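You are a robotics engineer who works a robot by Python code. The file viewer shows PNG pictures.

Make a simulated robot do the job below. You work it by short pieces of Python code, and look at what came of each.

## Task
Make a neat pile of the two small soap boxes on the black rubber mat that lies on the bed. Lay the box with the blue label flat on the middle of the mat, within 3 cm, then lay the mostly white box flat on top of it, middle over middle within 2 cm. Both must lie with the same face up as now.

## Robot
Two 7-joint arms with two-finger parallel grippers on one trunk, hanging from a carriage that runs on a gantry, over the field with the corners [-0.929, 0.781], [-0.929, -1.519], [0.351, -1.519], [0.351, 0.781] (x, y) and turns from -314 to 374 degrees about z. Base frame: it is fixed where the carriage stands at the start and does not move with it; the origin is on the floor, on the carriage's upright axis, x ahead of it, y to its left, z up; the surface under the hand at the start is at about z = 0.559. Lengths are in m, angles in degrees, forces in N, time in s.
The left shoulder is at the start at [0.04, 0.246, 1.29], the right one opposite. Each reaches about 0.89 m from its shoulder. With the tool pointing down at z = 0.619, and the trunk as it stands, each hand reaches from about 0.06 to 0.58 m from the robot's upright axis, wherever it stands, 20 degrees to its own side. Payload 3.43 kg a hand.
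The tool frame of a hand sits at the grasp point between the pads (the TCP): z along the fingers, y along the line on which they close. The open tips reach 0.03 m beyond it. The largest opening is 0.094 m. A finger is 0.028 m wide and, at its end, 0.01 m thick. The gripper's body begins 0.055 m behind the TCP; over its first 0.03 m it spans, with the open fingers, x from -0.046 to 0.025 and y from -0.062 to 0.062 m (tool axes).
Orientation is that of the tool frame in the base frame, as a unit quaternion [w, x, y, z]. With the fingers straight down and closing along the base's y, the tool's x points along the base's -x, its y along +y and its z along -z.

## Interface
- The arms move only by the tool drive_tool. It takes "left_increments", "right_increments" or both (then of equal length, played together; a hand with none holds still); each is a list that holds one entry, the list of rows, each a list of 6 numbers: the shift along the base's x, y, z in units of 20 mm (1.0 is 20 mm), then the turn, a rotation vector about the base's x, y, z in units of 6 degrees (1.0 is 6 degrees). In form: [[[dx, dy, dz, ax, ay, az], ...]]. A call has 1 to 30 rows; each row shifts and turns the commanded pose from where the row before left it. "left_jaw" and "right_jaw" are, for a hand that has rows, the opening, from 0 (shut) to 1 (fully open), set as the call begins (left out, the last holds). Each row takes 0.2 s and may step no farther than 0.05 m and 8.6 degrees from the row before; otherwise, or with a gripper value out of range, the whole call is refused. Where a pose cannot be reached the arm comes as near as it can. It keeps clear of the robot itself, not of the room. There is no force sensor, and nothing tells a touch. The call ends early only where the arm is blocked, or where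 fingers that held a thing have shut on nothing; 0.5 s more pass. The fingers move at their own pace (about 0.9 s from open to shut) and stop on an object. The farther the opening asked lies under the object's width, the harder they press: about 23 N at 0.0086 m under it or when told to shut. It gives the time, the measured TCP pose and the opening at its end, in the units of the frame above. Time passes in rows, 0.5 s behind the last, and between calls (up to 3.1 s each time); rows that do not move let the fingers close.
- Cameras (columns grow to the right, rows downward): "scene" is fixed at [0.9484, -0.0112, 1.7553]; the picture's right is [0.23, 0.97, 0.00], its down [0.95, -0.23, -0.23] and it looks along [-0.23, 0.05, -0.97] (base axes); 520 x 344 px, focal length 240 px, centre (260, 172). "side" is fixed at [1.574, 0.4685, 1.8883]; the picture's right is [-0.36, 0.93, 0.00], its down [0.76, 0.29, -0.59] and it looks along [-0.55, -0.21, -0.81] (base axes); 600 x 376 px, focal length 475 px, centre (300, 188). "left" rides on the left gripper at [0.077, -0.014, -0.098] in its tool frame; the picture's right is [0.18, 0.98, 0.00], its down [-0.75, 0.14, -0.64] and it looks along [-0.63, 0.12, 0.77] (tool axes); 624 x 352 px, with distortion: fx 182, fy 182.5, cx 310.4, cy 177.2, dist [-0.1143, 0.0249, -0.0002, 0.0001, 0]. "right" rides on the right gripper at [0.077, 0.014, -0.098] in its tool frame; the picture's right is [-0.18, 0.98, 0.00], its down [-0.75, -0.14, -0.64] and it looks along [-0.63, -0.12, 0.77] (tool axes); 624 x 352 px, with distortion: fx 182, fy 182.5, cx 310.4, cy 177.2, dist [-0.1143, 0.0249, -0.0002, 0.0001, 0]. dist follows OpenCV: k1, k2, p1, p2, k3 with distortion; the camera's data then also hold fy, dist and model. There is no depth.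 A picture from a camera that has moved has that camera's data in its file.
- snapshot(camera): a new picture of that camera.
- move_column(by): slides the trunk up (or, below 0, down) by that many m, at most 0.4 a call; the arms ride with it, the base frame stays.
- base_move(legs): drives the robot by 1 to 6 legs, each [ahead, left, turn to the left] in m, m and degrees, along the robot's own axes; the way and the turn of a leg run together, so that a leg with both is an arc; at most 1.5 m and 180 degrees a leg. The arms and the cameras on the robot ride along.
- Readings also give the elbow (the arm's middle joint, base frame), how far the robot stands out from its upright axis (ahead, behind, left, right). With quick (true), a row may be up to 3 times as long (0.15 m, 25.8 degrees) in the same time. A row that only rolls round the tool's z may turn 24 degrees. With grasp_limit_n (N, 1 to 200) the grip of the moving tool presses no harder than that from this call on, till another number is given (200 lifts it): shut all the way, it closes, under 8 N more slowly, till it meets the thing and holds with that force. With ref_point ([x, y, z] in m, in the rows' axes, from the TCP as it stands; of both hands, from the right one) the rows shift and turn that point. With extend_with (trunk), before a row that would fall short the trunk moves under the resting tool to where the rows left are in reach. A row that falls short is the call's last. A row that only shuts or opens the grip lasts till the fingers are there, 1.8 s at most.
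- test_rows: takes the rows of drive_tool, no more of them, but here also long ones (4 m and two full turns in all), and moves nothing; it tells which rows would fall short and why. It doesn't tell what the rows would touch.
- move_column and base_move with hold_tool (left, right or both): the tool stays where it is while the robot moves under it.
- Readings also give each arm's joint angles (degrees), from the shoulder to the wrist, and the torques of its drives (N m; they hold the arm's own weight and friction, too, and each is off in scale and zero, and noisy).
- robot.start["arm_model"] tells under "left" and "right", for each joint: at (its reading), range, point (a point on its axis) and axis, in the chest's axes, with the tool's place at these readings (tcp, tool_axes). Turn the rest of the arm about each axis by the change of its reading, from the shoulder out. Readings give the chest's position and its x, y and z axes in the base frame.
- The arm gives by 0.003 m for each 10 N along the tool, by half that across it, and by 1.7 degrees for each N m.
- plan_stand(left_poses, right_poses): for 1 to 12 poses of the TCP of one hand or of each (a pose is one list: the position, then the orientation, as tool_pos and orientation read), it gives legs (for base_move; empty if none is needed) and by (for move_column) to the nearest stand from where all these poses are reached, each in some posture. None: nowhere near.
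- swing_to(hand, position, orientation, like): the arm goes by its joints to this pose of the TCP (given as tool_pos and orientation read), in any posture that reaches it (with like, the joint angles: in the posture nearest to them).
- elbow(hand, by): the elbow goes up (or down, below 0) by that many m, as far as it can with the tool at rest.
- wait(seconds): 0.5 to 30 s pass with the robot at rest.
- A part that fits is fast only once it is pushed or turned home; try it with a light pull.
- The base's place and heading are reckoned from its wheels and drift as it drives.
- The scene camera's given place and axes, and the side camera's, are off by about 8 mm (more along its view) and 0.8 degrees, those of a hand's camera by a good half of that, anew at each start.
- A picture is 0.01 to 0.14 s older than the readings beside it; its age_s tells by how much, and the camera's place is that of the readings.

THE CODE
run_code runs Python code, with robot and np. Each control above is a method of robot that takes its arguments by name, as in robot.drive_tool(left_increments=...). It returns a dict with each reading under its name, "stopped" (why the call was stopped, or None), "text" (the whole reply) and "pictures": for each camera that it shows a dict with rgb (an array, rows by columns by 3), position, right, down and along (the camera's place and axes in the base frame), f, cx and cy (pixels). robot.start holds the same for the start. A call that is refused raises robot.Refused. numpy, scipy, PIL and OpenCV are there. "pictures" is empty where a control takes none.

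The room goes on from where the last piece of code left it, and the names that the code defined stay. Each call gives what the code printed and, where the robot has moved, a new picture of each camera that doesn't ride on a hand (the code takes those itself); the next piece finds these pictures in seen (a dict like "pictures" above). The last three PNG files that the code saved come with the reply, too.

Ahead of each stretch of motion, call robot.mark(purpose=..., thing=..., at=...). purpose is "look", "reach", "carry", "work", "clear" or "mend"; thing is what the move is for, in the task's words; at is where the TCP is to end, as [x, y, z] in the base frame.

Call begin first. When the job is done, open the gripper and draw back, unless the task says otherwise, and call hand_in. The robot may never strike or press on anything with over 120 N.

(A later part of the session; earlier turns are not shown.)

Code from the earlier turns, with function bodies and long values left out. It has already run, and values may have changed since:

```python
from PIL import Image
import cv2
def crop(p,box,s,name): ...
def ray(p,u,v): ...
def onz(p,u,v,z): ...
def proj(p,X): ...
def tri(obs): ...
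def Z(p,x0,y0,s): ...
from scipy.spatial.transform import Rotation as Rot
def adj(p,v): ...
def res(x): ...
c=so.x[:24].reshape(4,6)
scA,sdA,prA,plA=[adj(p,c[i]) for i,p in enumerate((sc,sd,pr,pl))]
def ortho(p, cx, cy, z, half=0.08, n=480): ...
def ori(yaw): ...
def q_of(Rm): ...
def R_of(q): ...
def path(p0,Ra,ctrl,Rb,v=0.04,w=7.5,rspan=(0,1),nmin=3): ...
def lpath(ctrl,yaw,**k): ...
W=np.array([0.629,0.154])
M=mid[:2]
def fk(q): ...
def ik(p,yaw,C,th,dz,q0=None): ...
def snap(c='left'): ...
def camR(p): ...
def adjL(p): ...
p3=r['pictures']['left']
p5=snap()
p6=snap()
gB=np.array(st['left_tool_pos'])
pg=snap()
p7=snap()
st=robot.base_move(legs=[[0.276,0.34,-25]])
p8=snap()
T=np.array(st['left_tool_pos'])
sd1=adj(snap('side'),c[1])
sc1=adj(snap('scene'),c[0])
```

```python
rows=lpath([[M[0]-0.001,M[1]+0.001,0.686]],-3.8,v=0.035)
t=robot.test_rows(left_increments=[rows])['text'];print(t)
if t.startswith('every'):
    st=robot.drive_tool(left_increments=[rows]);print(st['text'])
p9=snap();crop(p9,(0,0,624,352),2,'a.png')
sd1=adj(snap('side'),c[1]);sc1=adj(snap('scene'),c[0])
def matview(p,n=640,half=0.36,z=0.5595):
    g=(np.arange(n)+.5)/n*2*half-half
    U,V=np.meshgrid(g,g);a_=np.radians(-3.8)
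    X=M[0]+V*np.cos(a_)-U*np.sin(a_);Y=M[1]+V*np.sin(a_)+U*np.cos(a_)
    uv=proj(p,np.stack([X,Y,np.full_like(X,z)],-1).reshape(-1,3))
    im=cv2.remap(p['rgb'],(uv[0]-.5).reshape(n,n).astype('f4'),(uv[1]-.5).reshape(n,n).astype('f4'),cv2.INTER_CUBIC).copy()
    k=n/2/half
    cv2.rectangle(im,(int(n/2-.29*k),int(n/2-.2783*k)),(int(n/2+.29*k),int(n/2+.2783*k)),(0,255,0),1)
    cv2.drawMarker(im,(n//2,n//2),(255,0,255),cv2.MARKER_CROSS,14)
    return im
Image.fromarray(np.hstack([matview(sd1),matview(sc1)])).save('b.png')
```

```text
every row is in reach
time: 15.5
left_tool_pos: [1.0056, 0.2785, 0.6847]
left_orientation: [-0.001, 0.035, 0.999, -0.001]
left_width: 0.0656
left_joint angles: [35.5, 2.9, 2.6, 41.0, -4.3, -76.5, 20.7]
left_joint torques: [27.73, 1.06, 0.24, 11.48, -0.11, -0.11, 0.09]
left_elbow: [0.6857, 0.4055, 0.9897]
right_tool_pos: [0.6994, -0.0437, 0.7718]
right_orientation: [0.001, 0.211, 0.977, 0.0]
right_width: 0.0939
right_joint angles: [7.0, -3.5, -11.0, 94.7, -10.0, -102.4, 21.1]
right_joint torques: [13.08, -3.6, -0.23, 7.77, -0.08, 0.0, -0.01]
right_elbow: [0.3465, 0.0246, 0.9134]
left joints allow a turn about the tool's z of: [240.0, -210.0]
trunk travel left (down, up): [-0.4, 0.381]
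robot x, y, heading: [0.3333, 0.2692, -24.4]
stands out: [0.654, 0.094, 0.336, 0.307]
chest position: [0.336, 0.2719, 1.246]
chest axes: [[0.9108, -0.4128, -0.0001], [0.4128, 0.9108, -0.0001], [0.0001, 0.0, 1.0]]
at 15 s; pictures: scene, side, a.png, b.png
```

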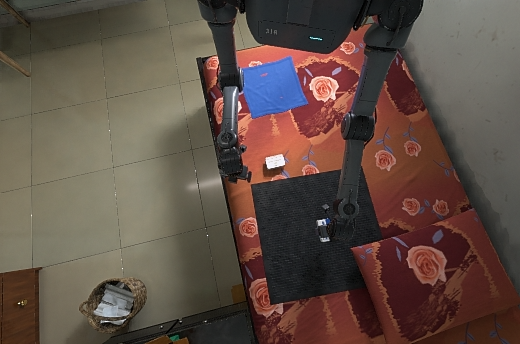

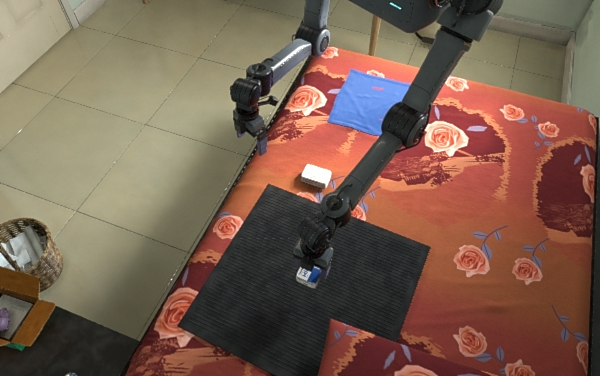

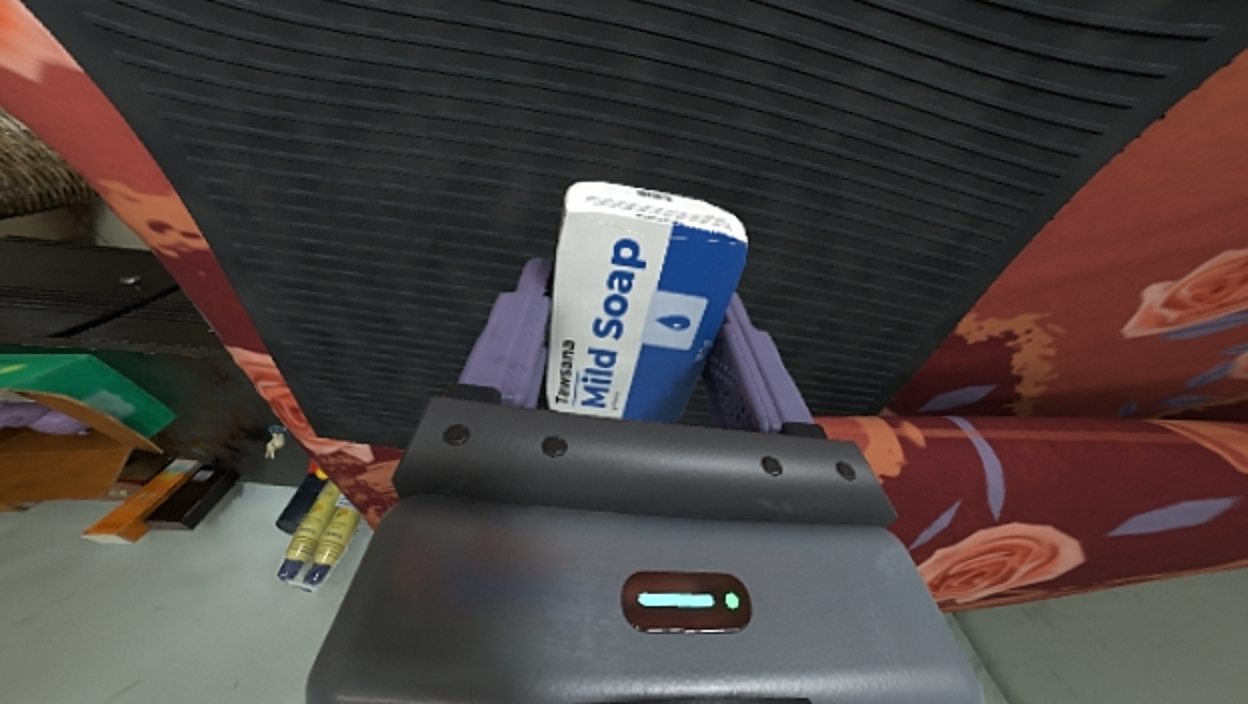

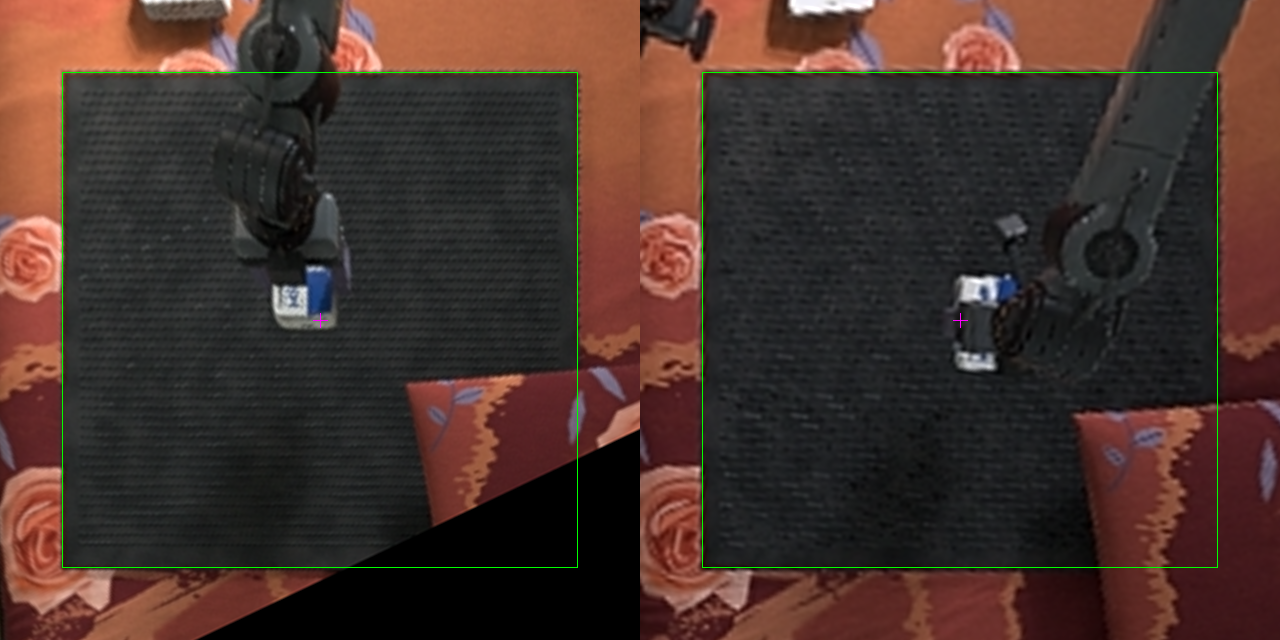

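```python
for z in(0.556,0.560,0.565):
    for pp in(p9,adjL(p9)):
        E=[onz(pp,u/2,v/2,z) for u,v in[(137,135),(241,320),(1134,140),(988,290),(317,436)]]
        print(z,[Rot.from_euler('z',3.8,degrees=True).apply(e-[*M,z])[:2] for e in E])
st=robot.move_column(by=-0.087);print(st['text'])
p10=snap();crop(p10,(0,0,624,352),2,'a.png')
sd1=adj(snap('side'),c[1]);crop(sd1,(275,240,355,320),10,'b.png')
```

```text
0.556 [array([-0.004 , -0.2935]), array([ 0.1319, -0.3029]), array([-0.1079,  0.2885]), array([-0.0071,  0.2899]), array([ 0.2898, -0.2933])]
0.556 [array([-0.0076, -0.2958]), array([ 0.1288, -0.3059]), array([-0.1097,  0.2922]), array([-0.0074,  0.2933]), array([ 0.2876, -0.2971])]
0.56 [array([-0.0053, -0.2886]), array([ 0.1282, -0.2978]), array([-0.1074,  0.2832]), array([-0.0083,  0.2846]), array([ 0.2833, -0.2884])]
0.56 [array([-0.0089, -0.2909]), array([ 0.1252, -0.3008]), array([-0.1092,  0.2869]), array([-0.0087,  0.2879]), array([ 0.2812, -0.2922])]
0.565 [array([-0.0069, -0.2824]), array([ 0.1236, -0.2915]), array([-0.1067,  0.2766]), array([-0.0099,  0.2779]), array([ 0.2753, -0.2822])]
0.565 [array([-0.0104, -0.2848]), array([ 0.1206, -0.2945]), array([-0.1086,  0.2802]), array([-0.0102,  0.2812]), array([ 0.2731, -0.2861])]
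time: 17.1
left_tool_pos: [1.0041, 0.2778, 0.6016]
left_orientation: [0.0, 0.035, 0.999, -0.001]
left_width: 0.0656
left_joint angles: [35.2, 2.9, 2.5, 41.9, -4.9, -77.0, 21.4]
left_joint torques: [25.7, 1.55, 0.65, 9.41, -0.13, 0.63, 0.04]
left_elbow: [0.6833, 0.4062, 0.9012]
right_tool_pos: [0.7002, -0.0442, 0.6862]
right_orientation: [0.001, 0.211, 0.977, 0.0]
right_width: 0.0939
right_joint angles: [7.0, -3.5, -11.0, 94.7, -9.8, -102.5, 21.0]
right_joint torques: [12.91, -2.79, -0.58, 8.03, -0.04, 0.11, 0.01]
right_elbow: [0.348, 0.0263, 0.8269]
trunk travel left (down, up): [-0.313, 0.468]
robot x, y, heading: [0.3333, 0.2692, -24.4]
stands out: [0.654, 0.094, 0.336, 0.307]
chest position: [0.3376, 0.2708, 1.16]
chest axes: [[0.9108, -0.4128, 0.0], [0.4128, 0.9108, 0.0], [0.0, 0.0, 1.0]]
at 17 s; pictures: scene, side, a.png, b.png
```

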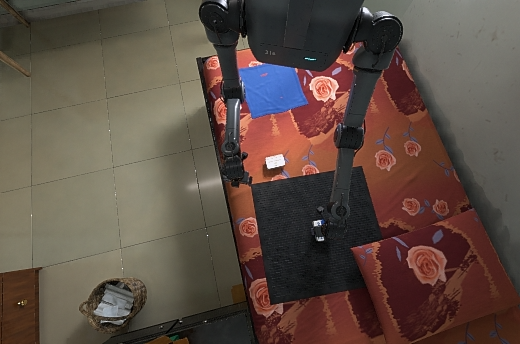

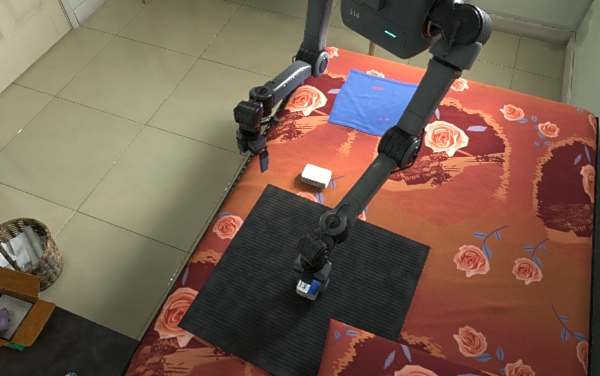

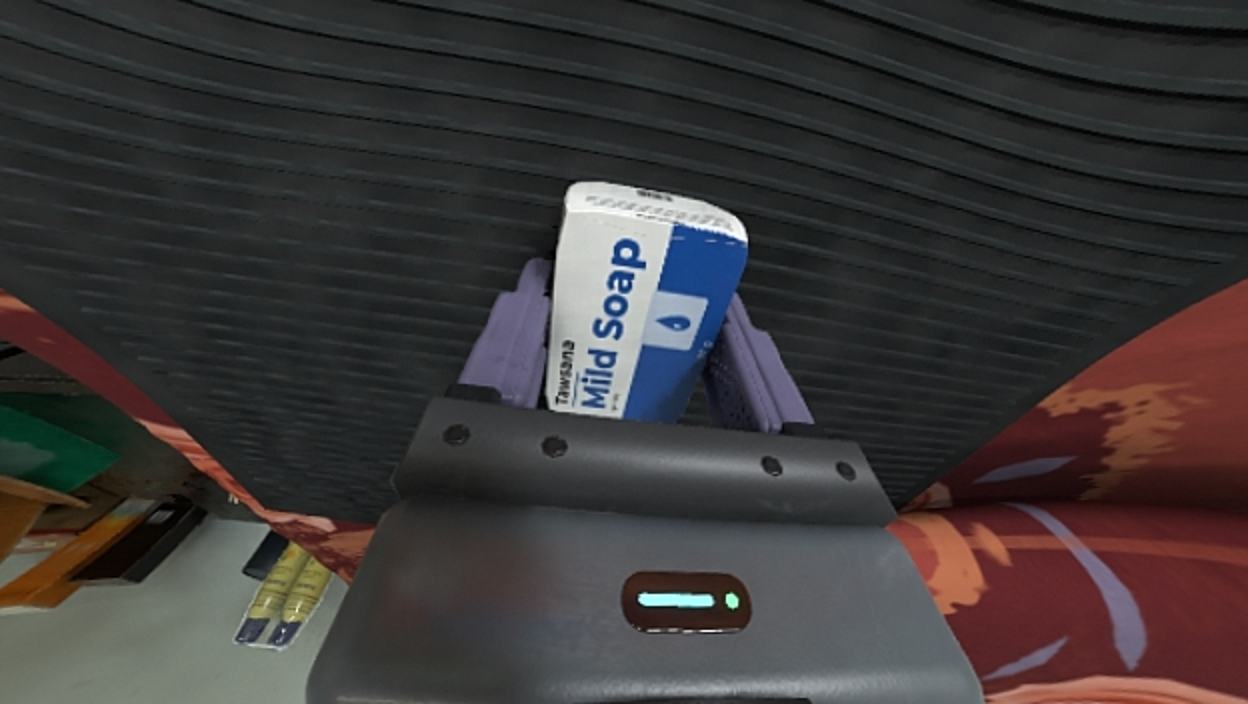

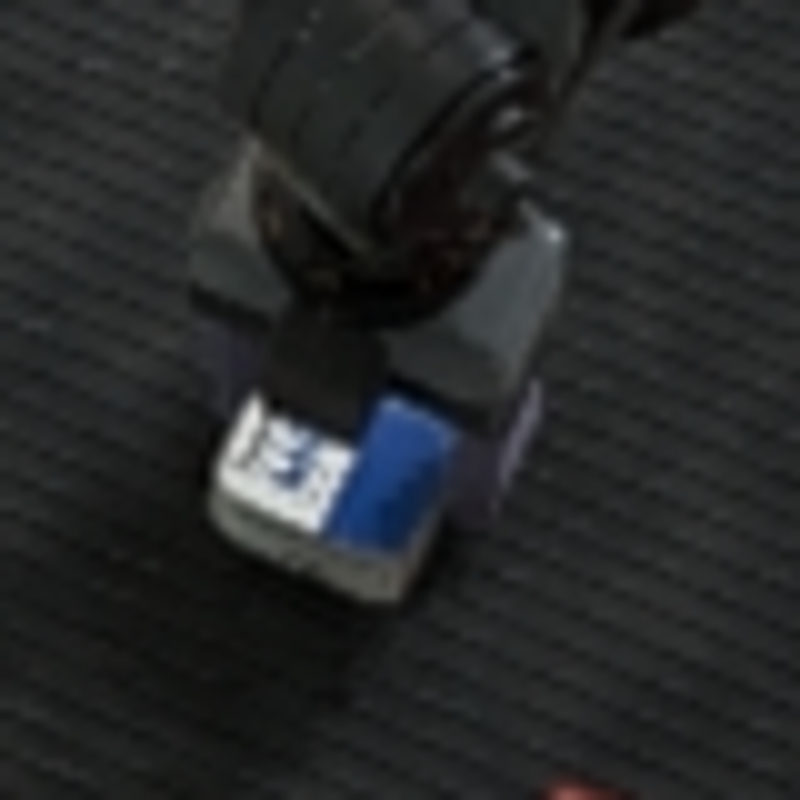

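```python
T=np.array(st['left_tool_pos']);plB=T.copy()
rows=lpath([[T[0],T[1],0.67],[T[0]-0.01,T[1]-0.003,0.70],[W[0]+0.02,W[1]+0.007,0.70],[W[0],W[1],0.652]],-89,v=0.045,rspan=(0.17,0.95))
t=robot.test_rows(left_increments=[rows+[[0,0,-2.8,0,0,0]]])['text'];print(len(rows),t)
if t.startswith('every'):
    robot.mark(purpose='clear',thing='soap box with the blue label',at=[T[0],T[1],0.67])
    st=robot.drive_tool(left_increments=[[[0]*6]],left_jaw=1.0);print(st['left_tool_pos'],st['left_width'])
    p11=snap()
    rows=lpath([[T[0],T[1],0.67],[T[0]-0.01,T[1]-0.003,0.70],[W[0]+0.02,W[1]+0.007,0.70],[W[0],W[1],0.652]],-89,v=0.045,rspan=(0.17,0.95))
    robot.mark(purpose='reach',thing='mostly white soap box',at=[W[0],W[1],0.596])
    st=robot.drive_tool(left_increments=[rows]);print(st['text'])
    p12=snap();crop(p12,(0,0,624,352),2,'a.png')
    sd1=adj(snap('side'),c[1]);sc1=adj(snap('scene'),c[0])
    Image.fromarray(np.vstack([np.hstack([ortho(p,*W,0.591) for p in(p12,adjL(p12),sd1)]),np.hstack([ortho(p,*M,0.598) for p in(sd1,sc1,p11)])])).save('b.png')
```

```text
20 every row is in reach
[1.0036, 0.278, 0.5985] 0.0935
time: 24.1
left_tool_pos: [0.6308, 0.155, 0.6528]
left_orientation: [0.0, 0.701, 0.713, 0.001]
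left_width: 0.0935
left_joint angles: [68.0, 10.4, -111.0, 97.9, -68.1, -24.8, 112.2]
left_joint torques: [22.3, -0.76, 8.76, 4.37, -0.13, -0.09, 0.04]
left_elbow: [0.7696, 0.3829, 1.0243]
right_tool_pos: [0.7, -0.0442, 0.6857]
right_orientation: [0.001, 0.211, 0.977, 0.0]
right_width: 0.0939
right_joint angles: [7.0, -3.5, -11.1, 94.6, -9.8, -102.3, 21.0]
right_joint torques: [12.75, -3.88, -0.28, 8.24, -0.07, 0.03, -0.04]
right_elbow: [0.3473, 0.0269, 0.8298]
left joints allow a turn about the tool's z of: [300.0, -60.0]
trunk travel left (down, up): [-0.313, 0.468]
robot x, y, heading: [0.3333, 0.2692, -24.4]
stands out: [0.51, 0.094, 0.344, 0.307]
chest position: [0.3369, 0.2712, 1.1604]
chest axes: [[0.9108, -0.4128, -0.0001], [0.4128, 0.9108, 0.0], [0.0, 0.0, 1.0]]
at 24 s; pictures: scene, side, a.png, b.png
```

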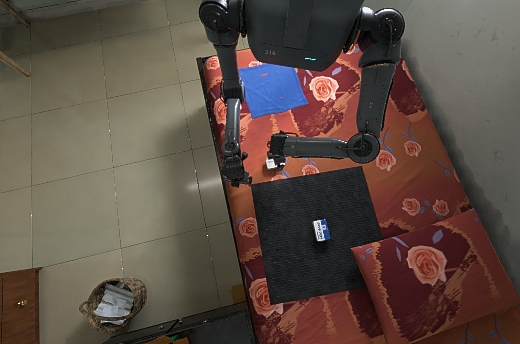

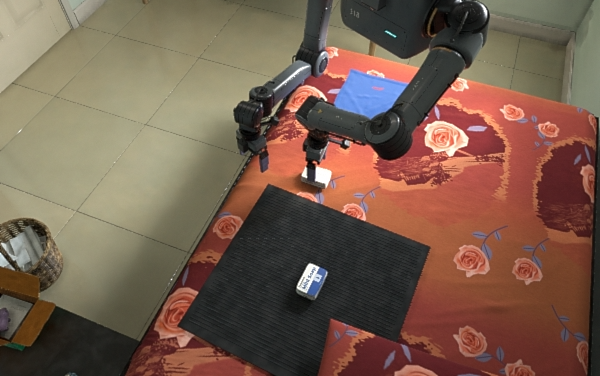

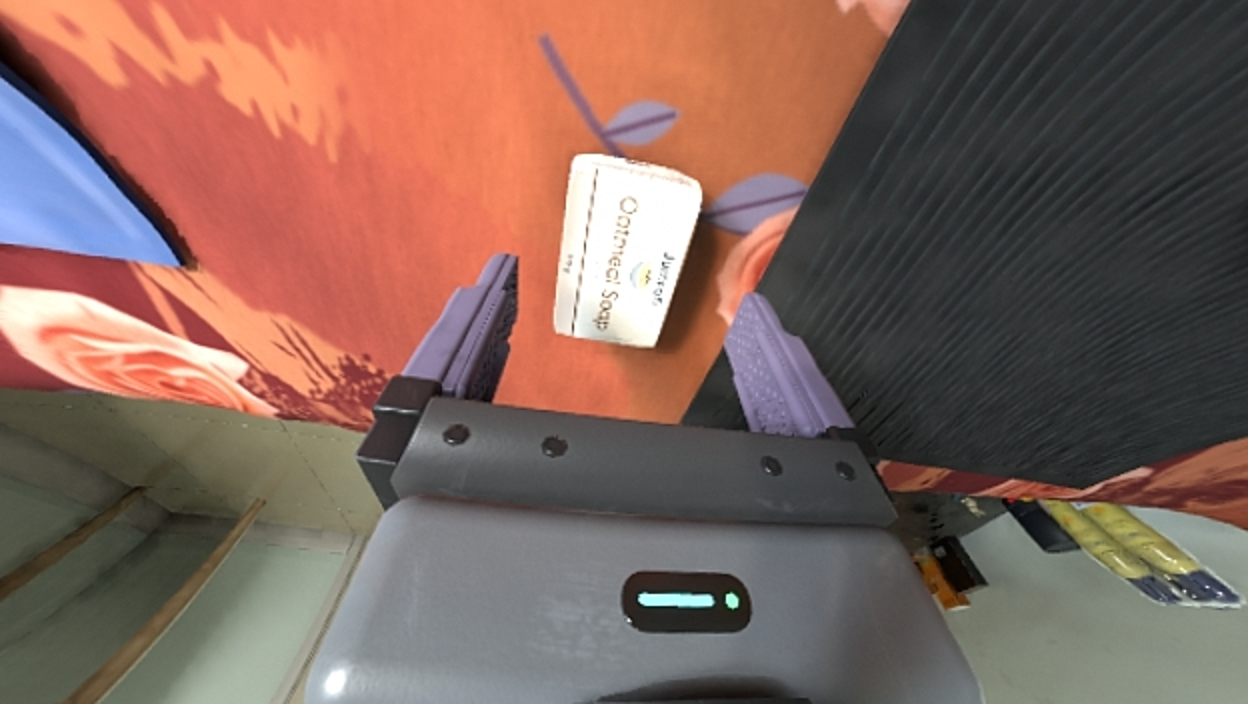

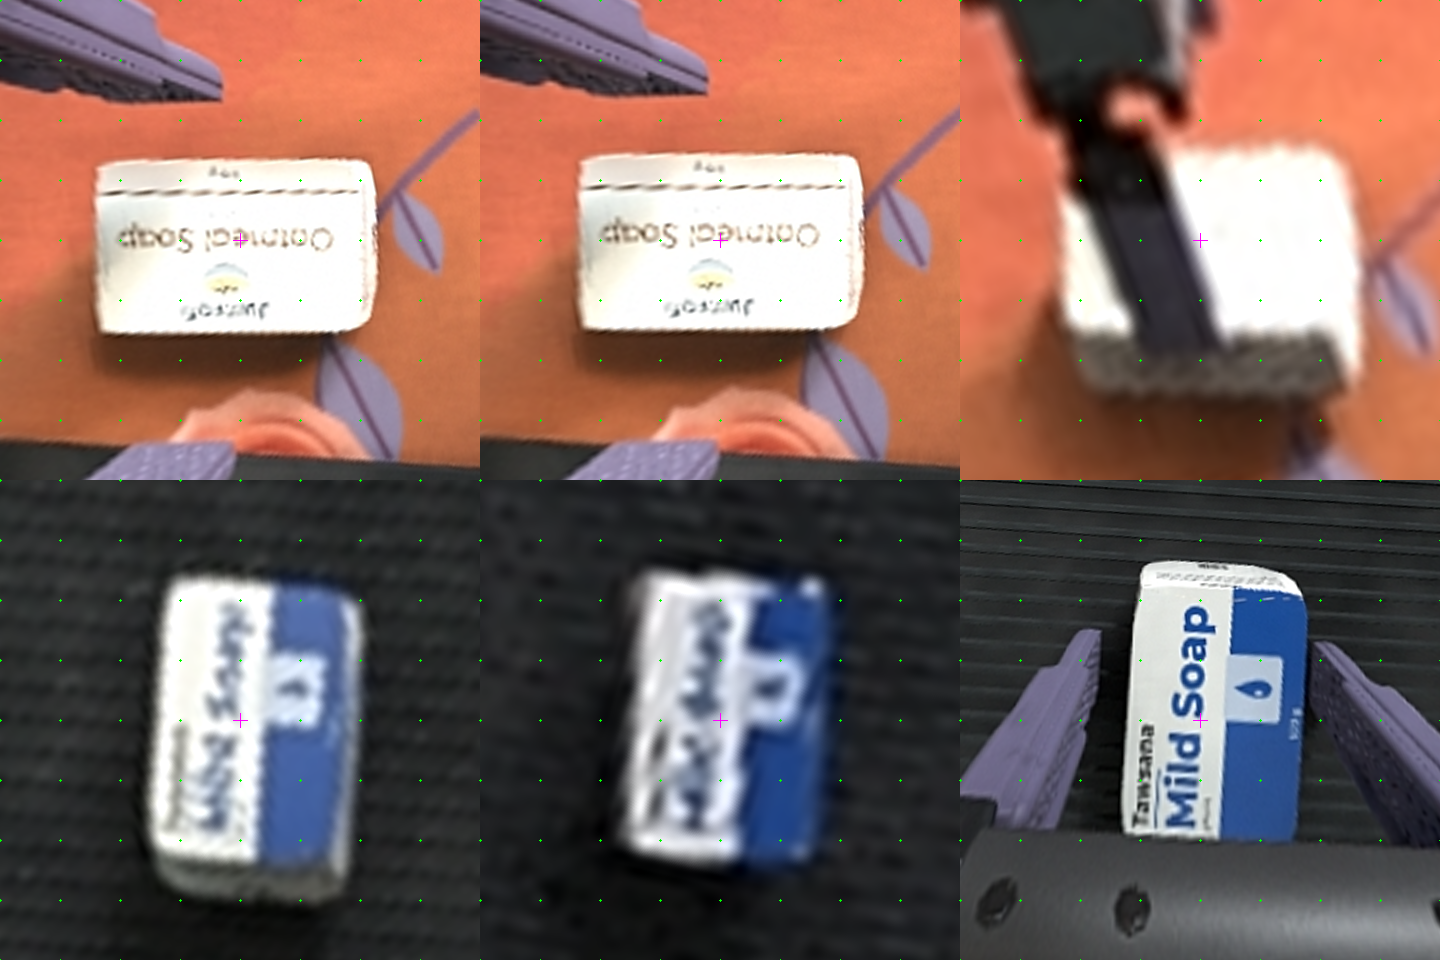

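```python
W=np.array([0.6305,0.151])
rows=lpath([[W[0],W[1],0.63],[W[0],W[1],0.5955]],-89.3,v=0.02)
st=robot.drive_tool(left_increments=[rows]);print(st['text'])
p13=snap();crop(p13,(0,0,624,352),2,'a.png')
Image.fromarray(np.hstack([ortho(p,*W,0.591) for p in(p12,p13,adjL(p13))])).save('b.png')
```

```text
time: 25.4
left_tool_pos: [0.63, 0.1504, 0.5947]
left_orientation: [0.0, 0.701, 0.713, 0.0]
left_width: 0.0935
left_joint angles: [63.2, 7.9, -114.9, 88.1, -60.3, -25.6, 104.9]
left_joint torques: [21.97, -1.96, 7.96, 4.28, -0.13, -0.07, 0.11]
left_elbow: [0.7526, 0.3709, 0.9926]
right_tool_pos: [0.7001, -0.0442, 0.6857]
right_orientation: [0.001, 0.211, 0.977, 0.0]
right_width: 0.0939
right_joint angles: [7.0, -3.5, -11.1, 94.7, -9.8, -102.4, 21.0]
right_joint torques: [12.95, -3.8, -0.03, 8.18, -0.06, 0.02, -0.04]
right_elbow: [0.3463, 0.0267, 0.8264]
left joints allow a turn about the tool's z of: [300.0, -90.0]
trunk travel left (down, up): [-0.313, 0.468]
robot x, y, heading: [0.3333, 0.2692, -24.4]
stands out: [0.51, 0.094, 0.337, 0.307]
chest position: [0.3367, 0.271, 1.1597]
chest axes: [[0.9108, -0.4128, 0.0], [0.4128, 0.9108, 0.0001], [0.0, -0.0001, 1.0]]
at 25 s; pictures: scene, side, a.png, b.png
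```

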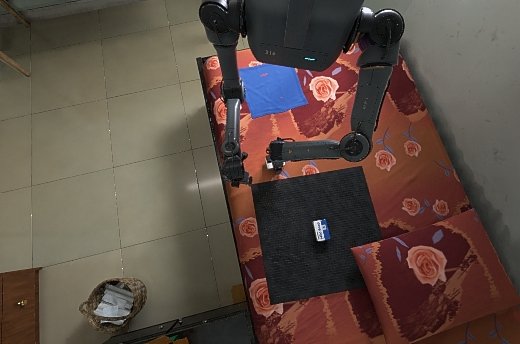

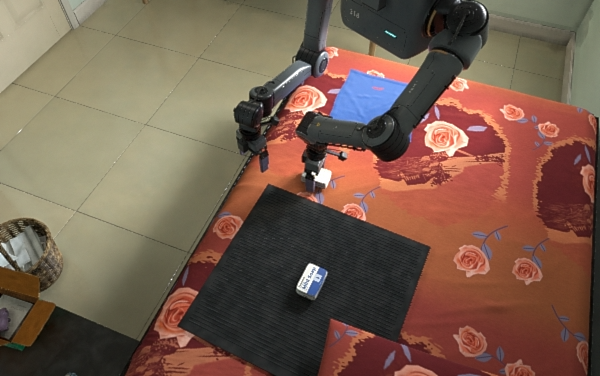

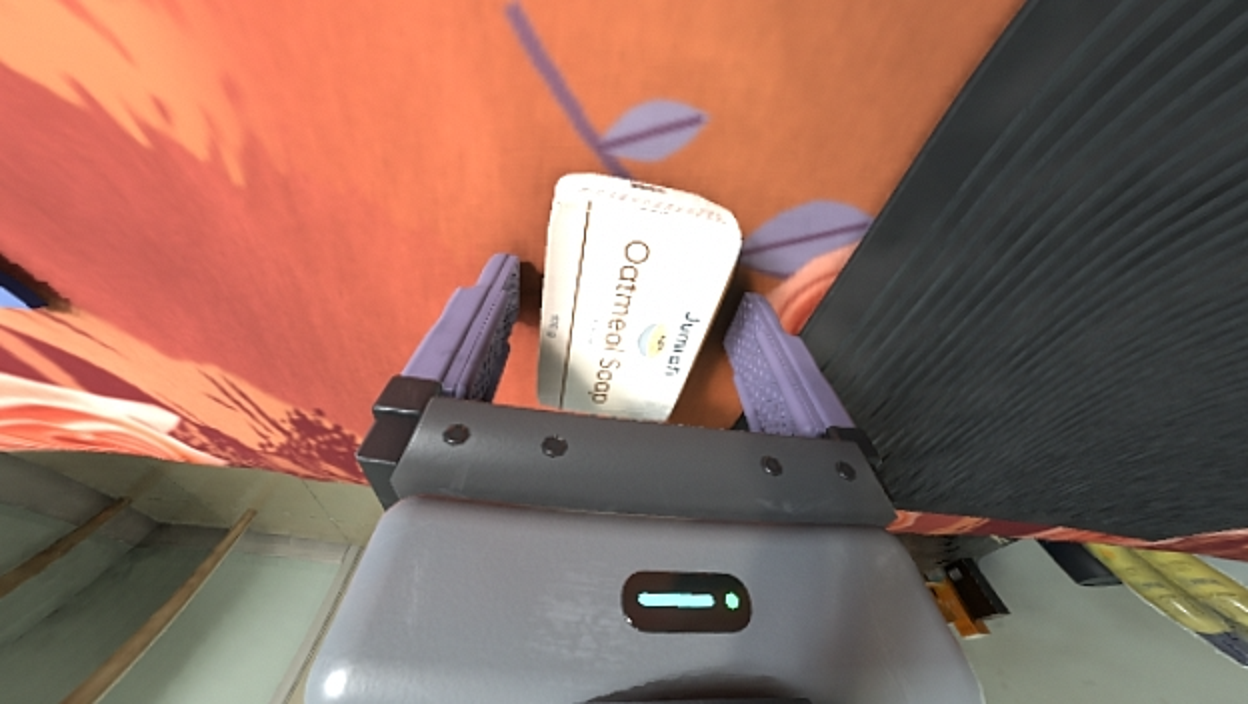

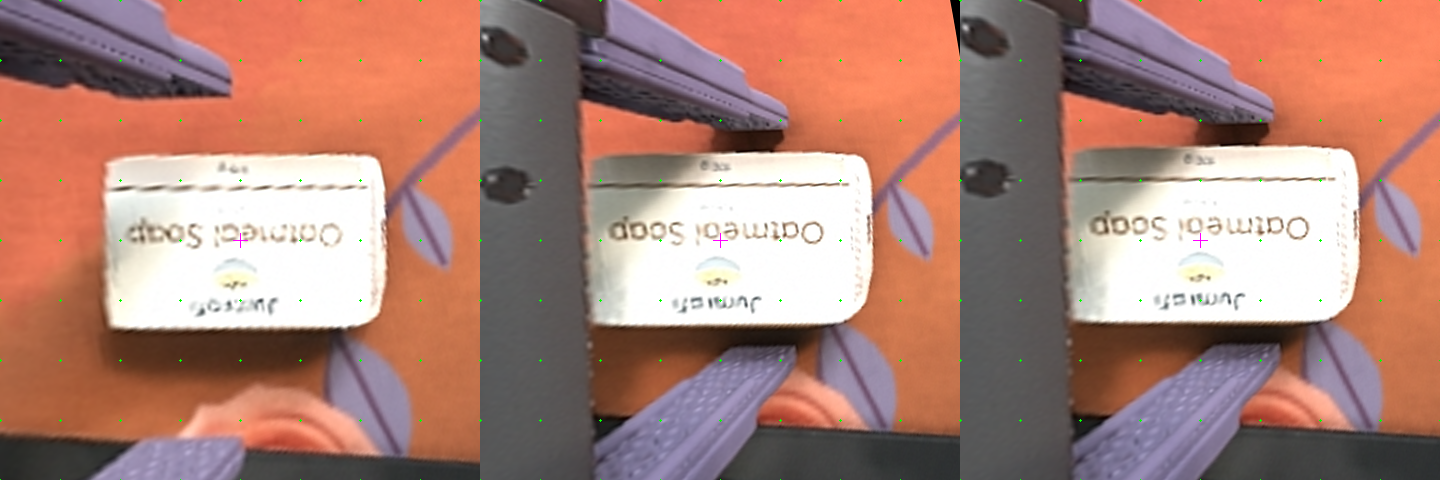

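```python
st=robot.drive_tool(left_increments=[[[0]*6]],left_jaw=0.0,grasp_limit_n=15)
print(st['stopped'],st['left_width'],st['left_tool_pos']);gW=np.array(st['left_tool_pos'])
pgw=snap()
G=np.array([1.0052,0.2783])
if 0.045<st['left_width']<0.072:
    rows=lpath([[gW[0],gW[1],0.665],[gW[0]+0.03,gW[1]+0.01,0.695],[G[0]-0.015,G[1]-0.005,0.705],[G[0],G[1],0.672]],-3.8,v=0.04,rspan=(0.12,0.92))
    t=robot.test_rows(left_increments=[rows+[[0,0,-2,0,0,0]]])['text'];print(len(rows),t)
    if t.startswith('every'):
        robot.mark(purpose='carry',thing='mostly white soap box',at=[G[0],G[1],0.634])
        st=robot.drive_tool(left_increments=[rows]);print(st['text'])
p14=snap();Image.fromarray(np.vstack([pgw['rgb'],p14['rgb']])).resize((936,1056)).save('a.png')
sd1=adj(snap('side'),c[1]);sc1=adj(snap('scene'),c[0])
zt=st['left_tool_pos'][2]-0.004
Image.fromarray(np.vstack([np.hstack([ortho(p,*M,z) for p in(sd1,sc1,p14)]) for z in(0.598,zt)])).save('b.png')
print('blue top',tri([(p3,574/2,269/2),(p5,662/2,270/2),(p6,673/2,322/2)]))
```

```text
None 0.066 [0.6299, 0.1501, 0.5947]
19 every row is in reach
time: 31.3
left_tool_pos: [1.0067, 0.2788, 0.6724]
left_orientation: [0.002, 0.034, 0.999, 0.001]
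left_width: 0.0659
left_joint angles: [71.5, 20.6, -98.7, 38.4, -67.0, 0.7, 129.7]
left_joint torques: [32.47, 1.53, 6.35, -0.44, -0.16, -0.1, 0.1]
left_elbow: [0.7926, 0.4333, 1.0504]
right_tool_pos: [0.7, -0.0442, 0.6857]
right_orientation: [0.001, 0.211, 0.977, 0.0]
right_width: 0.0939
right_joint angles: [7.0, -3.5, -11.0, 94.9, -9.8, -102.6, 21.0]
right_joint torques: [12.65, -3.64, -0.32, 8.21, -0.08, 0.03, -0.03]
right_elbow: [0.3482, 0.026, 0.8278]
left joints allow a turn about the tool's z of: [330.0, -300.0]
trunk travel left (down, up): [-0.313, 0.468]
robot x, y, heading: [0.3333, 0.2692, -24.4]
stands out: [0.656, 0.094, 0.405, 0.307]
chest position: [0.3369, 0.2722, 1.1586]
chest axes: [[0.9108, -0.4128, -0.0001], [0.4128, 0.9108, 0.0], [0.0001, 0.0, 1.0]]
blue top (array([0.4872, 0.0331, 0.5859]), [0.0001, 0.0004, 0.0004])
at 31 s; pictures: scene, side, a.png, b.png
```

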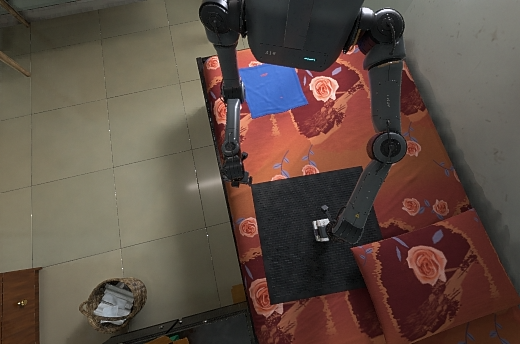

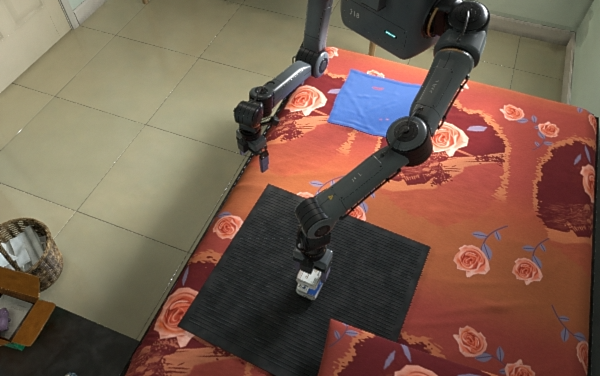

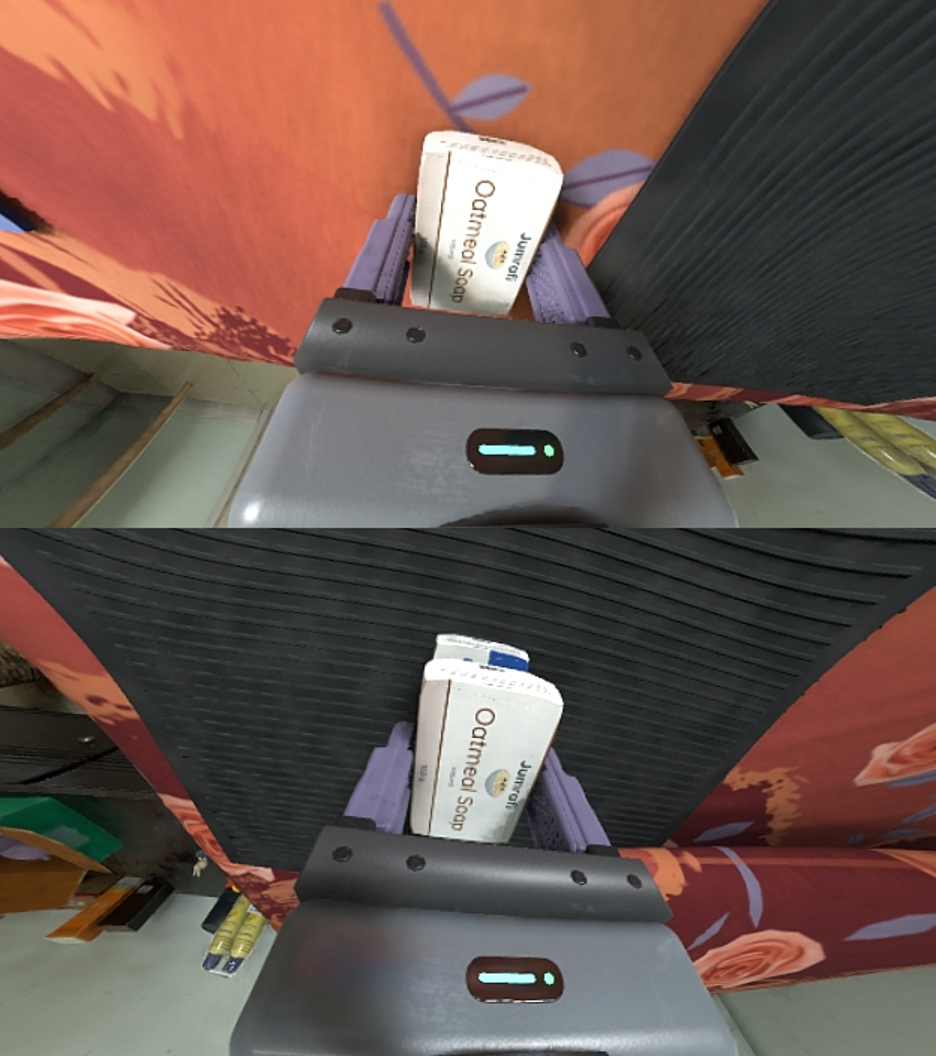

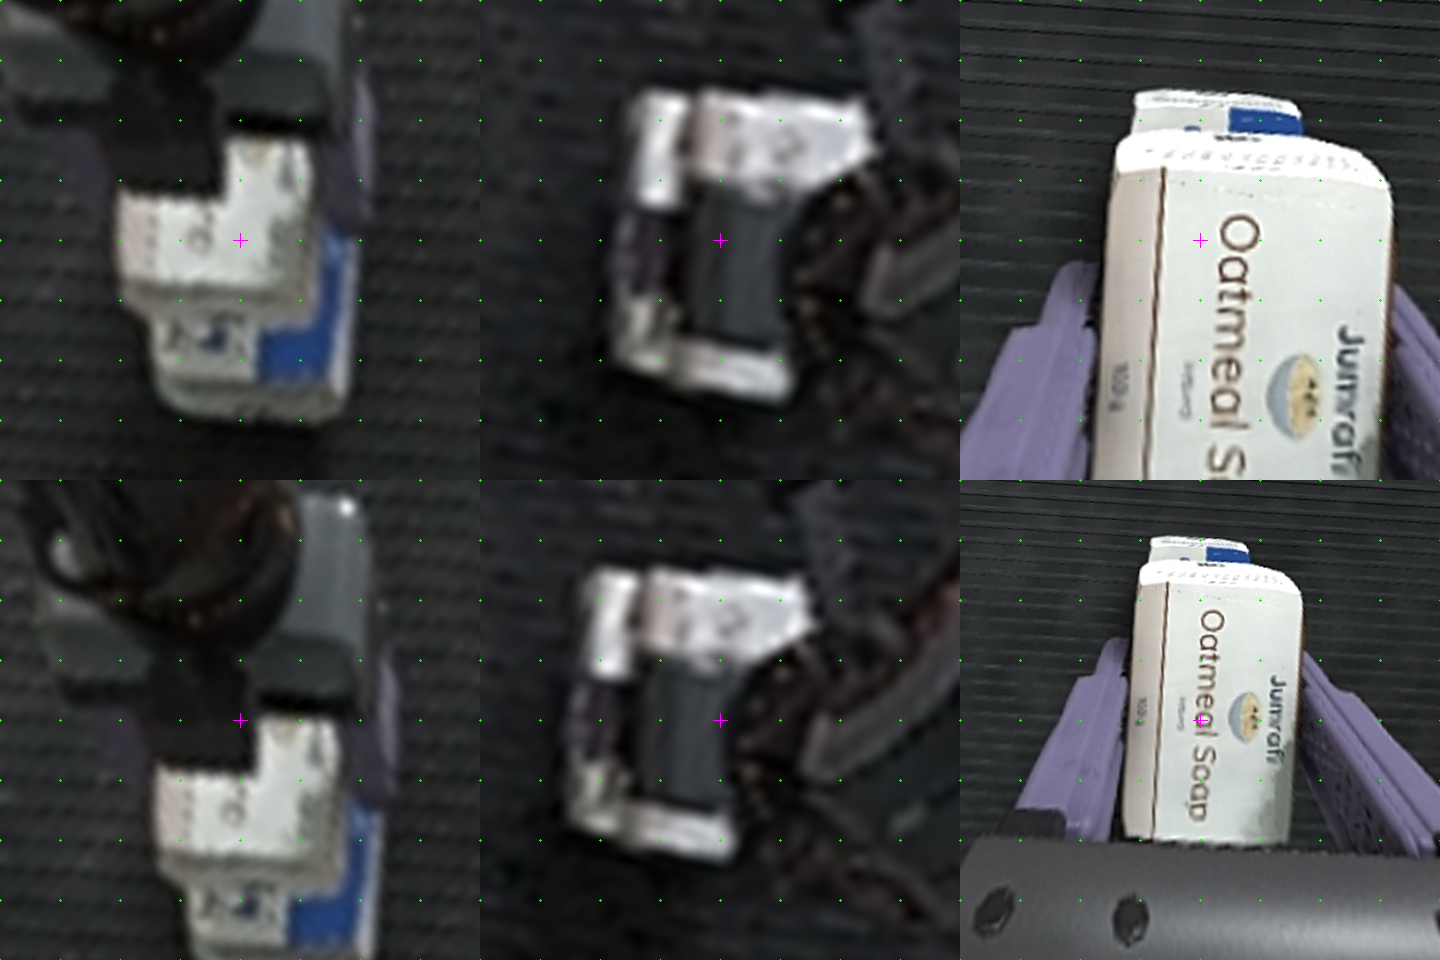

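```python
def bestz(pa,pb,cx,cy,half,zs):
    out=[]
    n=120;g=(np.arange(n)+.5)/n*2*half-half
    for z in zs:
        ims=[]
        for p in(pa,pb):
            Y,X=np.meshgrid(cy+g,cx+g);uv=proj(p,np.stack([X,Y,np.full_like(X,z)],-1).reshape(-1,3))
            im=cv2.remap(p['rgb'][...,1].astype('f4'),(uv[0]-.5).reshape(n,n).astype('f4'),(uv[1]-.5).reshape(n,n).astype('f4'),cv2.INTER_LINEAR)
            ims.append((cv2.GaussianBlur(im,(0,0),1.5)-cv2.GaussianBlur(im,(0,0),12)).ravel())
        out.append(np.corrcoef(*ims)[0,1])
    i=int(np.argmax(out));return round(zs[i],4),round(out[i],2)
for pa,pb in[(p3,p5),(p3,p6),(p5,p6)]:
    pa,pb=adjL(pa),adjL(pb)
    print(bestz(pa,pb,0.485,0.033,0.014,np.arange(.57,.61,.0005)),bestz(pa,pb,0.41,0.03,0.02,np.arange(.54,.58,.0005)),bestz(pa,pb,0.43,0.18,0.02,np.arange(.54,.58,.0005)))
for f in(lambda p:p,adjL):
    print(tri([(f(p12),677/2,114/2),(f(p13),708/2,118/2)]),tri([(f(p12),647/2,274/2),(f(p13),657/2,343/2)]))
# height from the side camera: end face of the blue box at the start
for z in(0.588,0.591): print(z,onz(sdA,270+490/10,110+362/10,z))
print(onz(sdA,270+490/10,110+420/10,0.558))
```

```text
(np.float64(0.5875), np.float64(0.97)) (np.float64(0.553), np.float64(1.0)) (np.float64(0.5535), np.float64(0.97))
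(np.float64(0.589), np.float64(0.98)) (np.float64(0.5525), np.float64(0.89)) (np.float64(0.555), np.float64(0.99))
(np.float64(0.5875), np.float64(0.92)) (np.float64(0.54), np.float64(0.94)) (np.float64(0.5535), np.float64(0.96))
(array([0.6434, 0.2185, 0.563 ]), [0.0005, 0.0005]) (array([0.6434, 0.1515, 0.5929]), [0.0009, 0.0009])
(array([0.6426, 0.2209, 0.562 ]), [0.0006, 0.0006]) (array([0.6416, 0.1539, 0.5946]), [0.001, 0.001])
0.588 [0.507  0.1188 0.588 ]
0.591 [0.5094 0.1196 0.591 ]
[0.5085 0.1204 0.558 ]
at 31 s; pictures: none, as the robot has not moved
```

```python
G=np.array([1.0058,0.2783])
rows=lpath([[G[0],G[1],0.6325]],-3.8,v=0.012)
st=robot.drive_tool(left_increments=[rows]);print(st['text'])
p15=snap();crop(p15,(210,50,410,230),5,'a.png')
sd1=adj(snap('side'),c[1]);crop(sd1,(275,240,355,320),10,'b.png')
```

```text
time: 32.5
left_tool_pos: [1.0045, 0.2783, 0.6352]
left_orientation: [0.001, 0.034, 0.999, 0.0]
left_width: 0.0659
left_joint angles: [67.8, 14.6, -100.9, 26.6, -63.3, 4.4, 125.6]
left_joint torques: [30.57, 1.49, 4.33, -1.45, 0.11, -0.29, 0.08]
left_elbow: [0.7784, 0.4021, 1.0273]
right_tool_pos: [0.7, -0.044, 0.6857]
right_orientation: [0.001, 0.211, 0.977, 0.0]
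right_width: 0.0939
right_joint angles: [7.0, -3.5, -11.1, 94.8, -9.8, -102.6, 21.0]
right_joint torques: [12.82, -3.57, -0.06, 7.83, -0.04, 0.11, -0.04]
right_elbow: [0.3482, 0.026, 0.8278]
left joints allow a turn about the tool's z of: [330.0, -70.0]
trunk travel left (down, up): [-0.313, 0.468]
robot x, y, heading: [0.3333, 0.2692, -24.4]
stands out: [0.654, 0.094, 0.369, 0.307]
chest position: [0.3369, 0.2724, 1.1587]
chest axes: [[0.9109, -0.4127, -0.0001], [0.4127, 0.9109, 0.0001], [0.0, -0.0002, 1.0]]
at 33 s; pictures: scene, side, a.png, b.png
```

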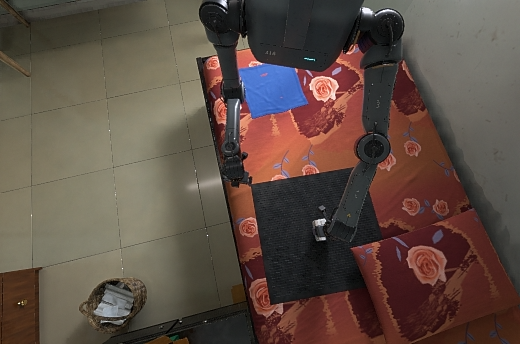

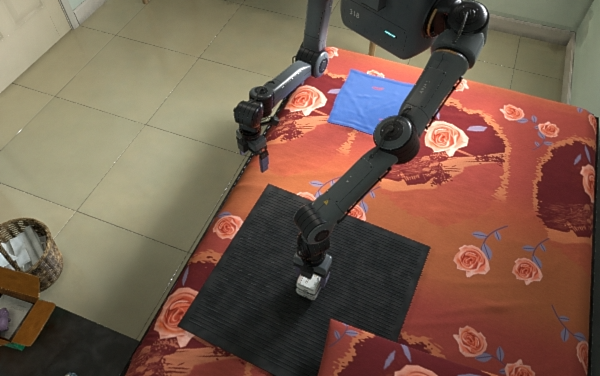

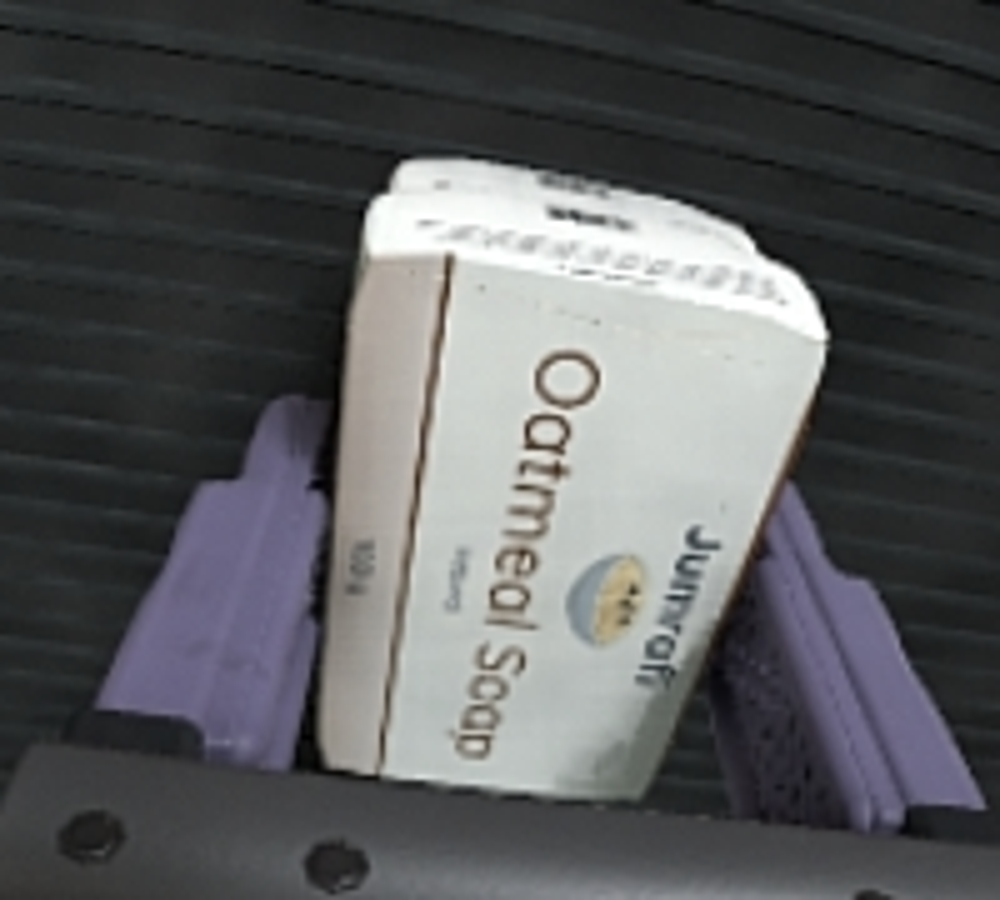

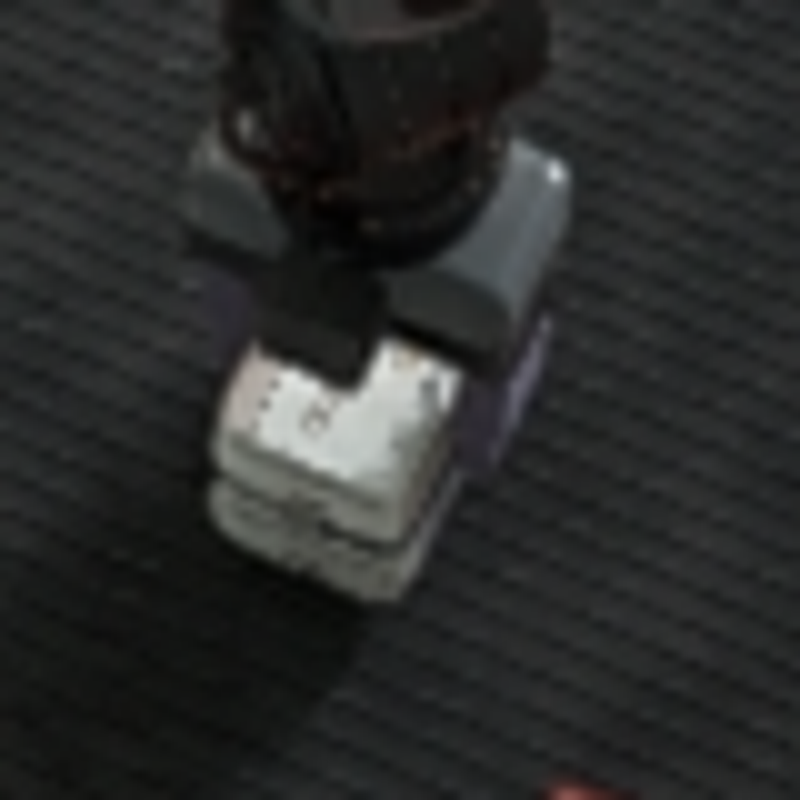

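```python
T=np.array(st['left_tool_pos']);E=[T[0]-0.09,T[1]+0.02,0.775]
rows=lpath([[T[0],T[1],0.70],[T[0],T[1],0.75],E],-3.8,v=0.035)
t=robot.test_rows(left_increments=[rows])['text'];print(t)
if t.startswith('every'):
    robot.mark(purpose='clear',thing='mostly white soap box',at=E)
    st=robot.drive_tool(left_increments=[[[0]*6]],left_jaw=1.0);print(st['left_width'])
    st=robot.drive_tool(left_increments=[rows]);print(st['text'])
p16=snap();crop(p16,(160,80,460,260),4,'a.png')
sd1=adj(snap('side'),c[1]);sc1=adj(snap('scene'),c[0]);pr1=snap('right')
Image.fromarray(np.hstack([ortho(p,*M,0.631) for p in(sd1,sc1,adjL(p16))])).save('b.png')
Image.fromarray(np.hstack([matview(sd1),matview(sc1)])).save('c.png')
```

```text
every row is in reach
0.0938
time: 35.8
left_tool_pos: [0.9141, 0.2985, 0.7726]
left_orientation: [0.001, 0.034, 0.999, 0.0]
left_width: 0.0938
left_joint angles: [79.9, 41.6, -96.2, 86.9, -76.6, -7.0, 155.4]
left_joint torques: [26.51, 1.27, 10.18, 0.82, -0.21, 0.16, 0.05]
left_elbow: [0.8062, 0.5523, 1.1061]
right_tool_pos: [0.7002, -0.0443, 0.6858]
right_orientation: [0.001, 0.211, 0.977, 0.0]
right_width: 0.0939
right_joint angles: [7.0, -3.5, -11.0, 94.8, -9.8, -102.4, 21.0]
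right_joint torques: [12.78, -2.9, -0.38, 8.03, -0.05, 0.06, 0.02]
right_elbow: [0.3469, 0.0255, 0.8284]
left joints allow a turn about the tool's z of: [340.0, -20.0]
trunk travel left (down, up): [-0.313, 0.468]
robot x, y, heading: [0.3333, 0.2692, -24.4]
stands out: [0.58, 0.094, 0.522, 0.307]
chest position: [0.3374, 0.2709, 1.1595]
chest axes: [[0.9108, -0.4128, 0.0], [0.4128, 0.9108, 0.0], [0.0, 0.0, 1.0]]
at 36 s; pictures: scene, side, a.png, b.png, c.png
```

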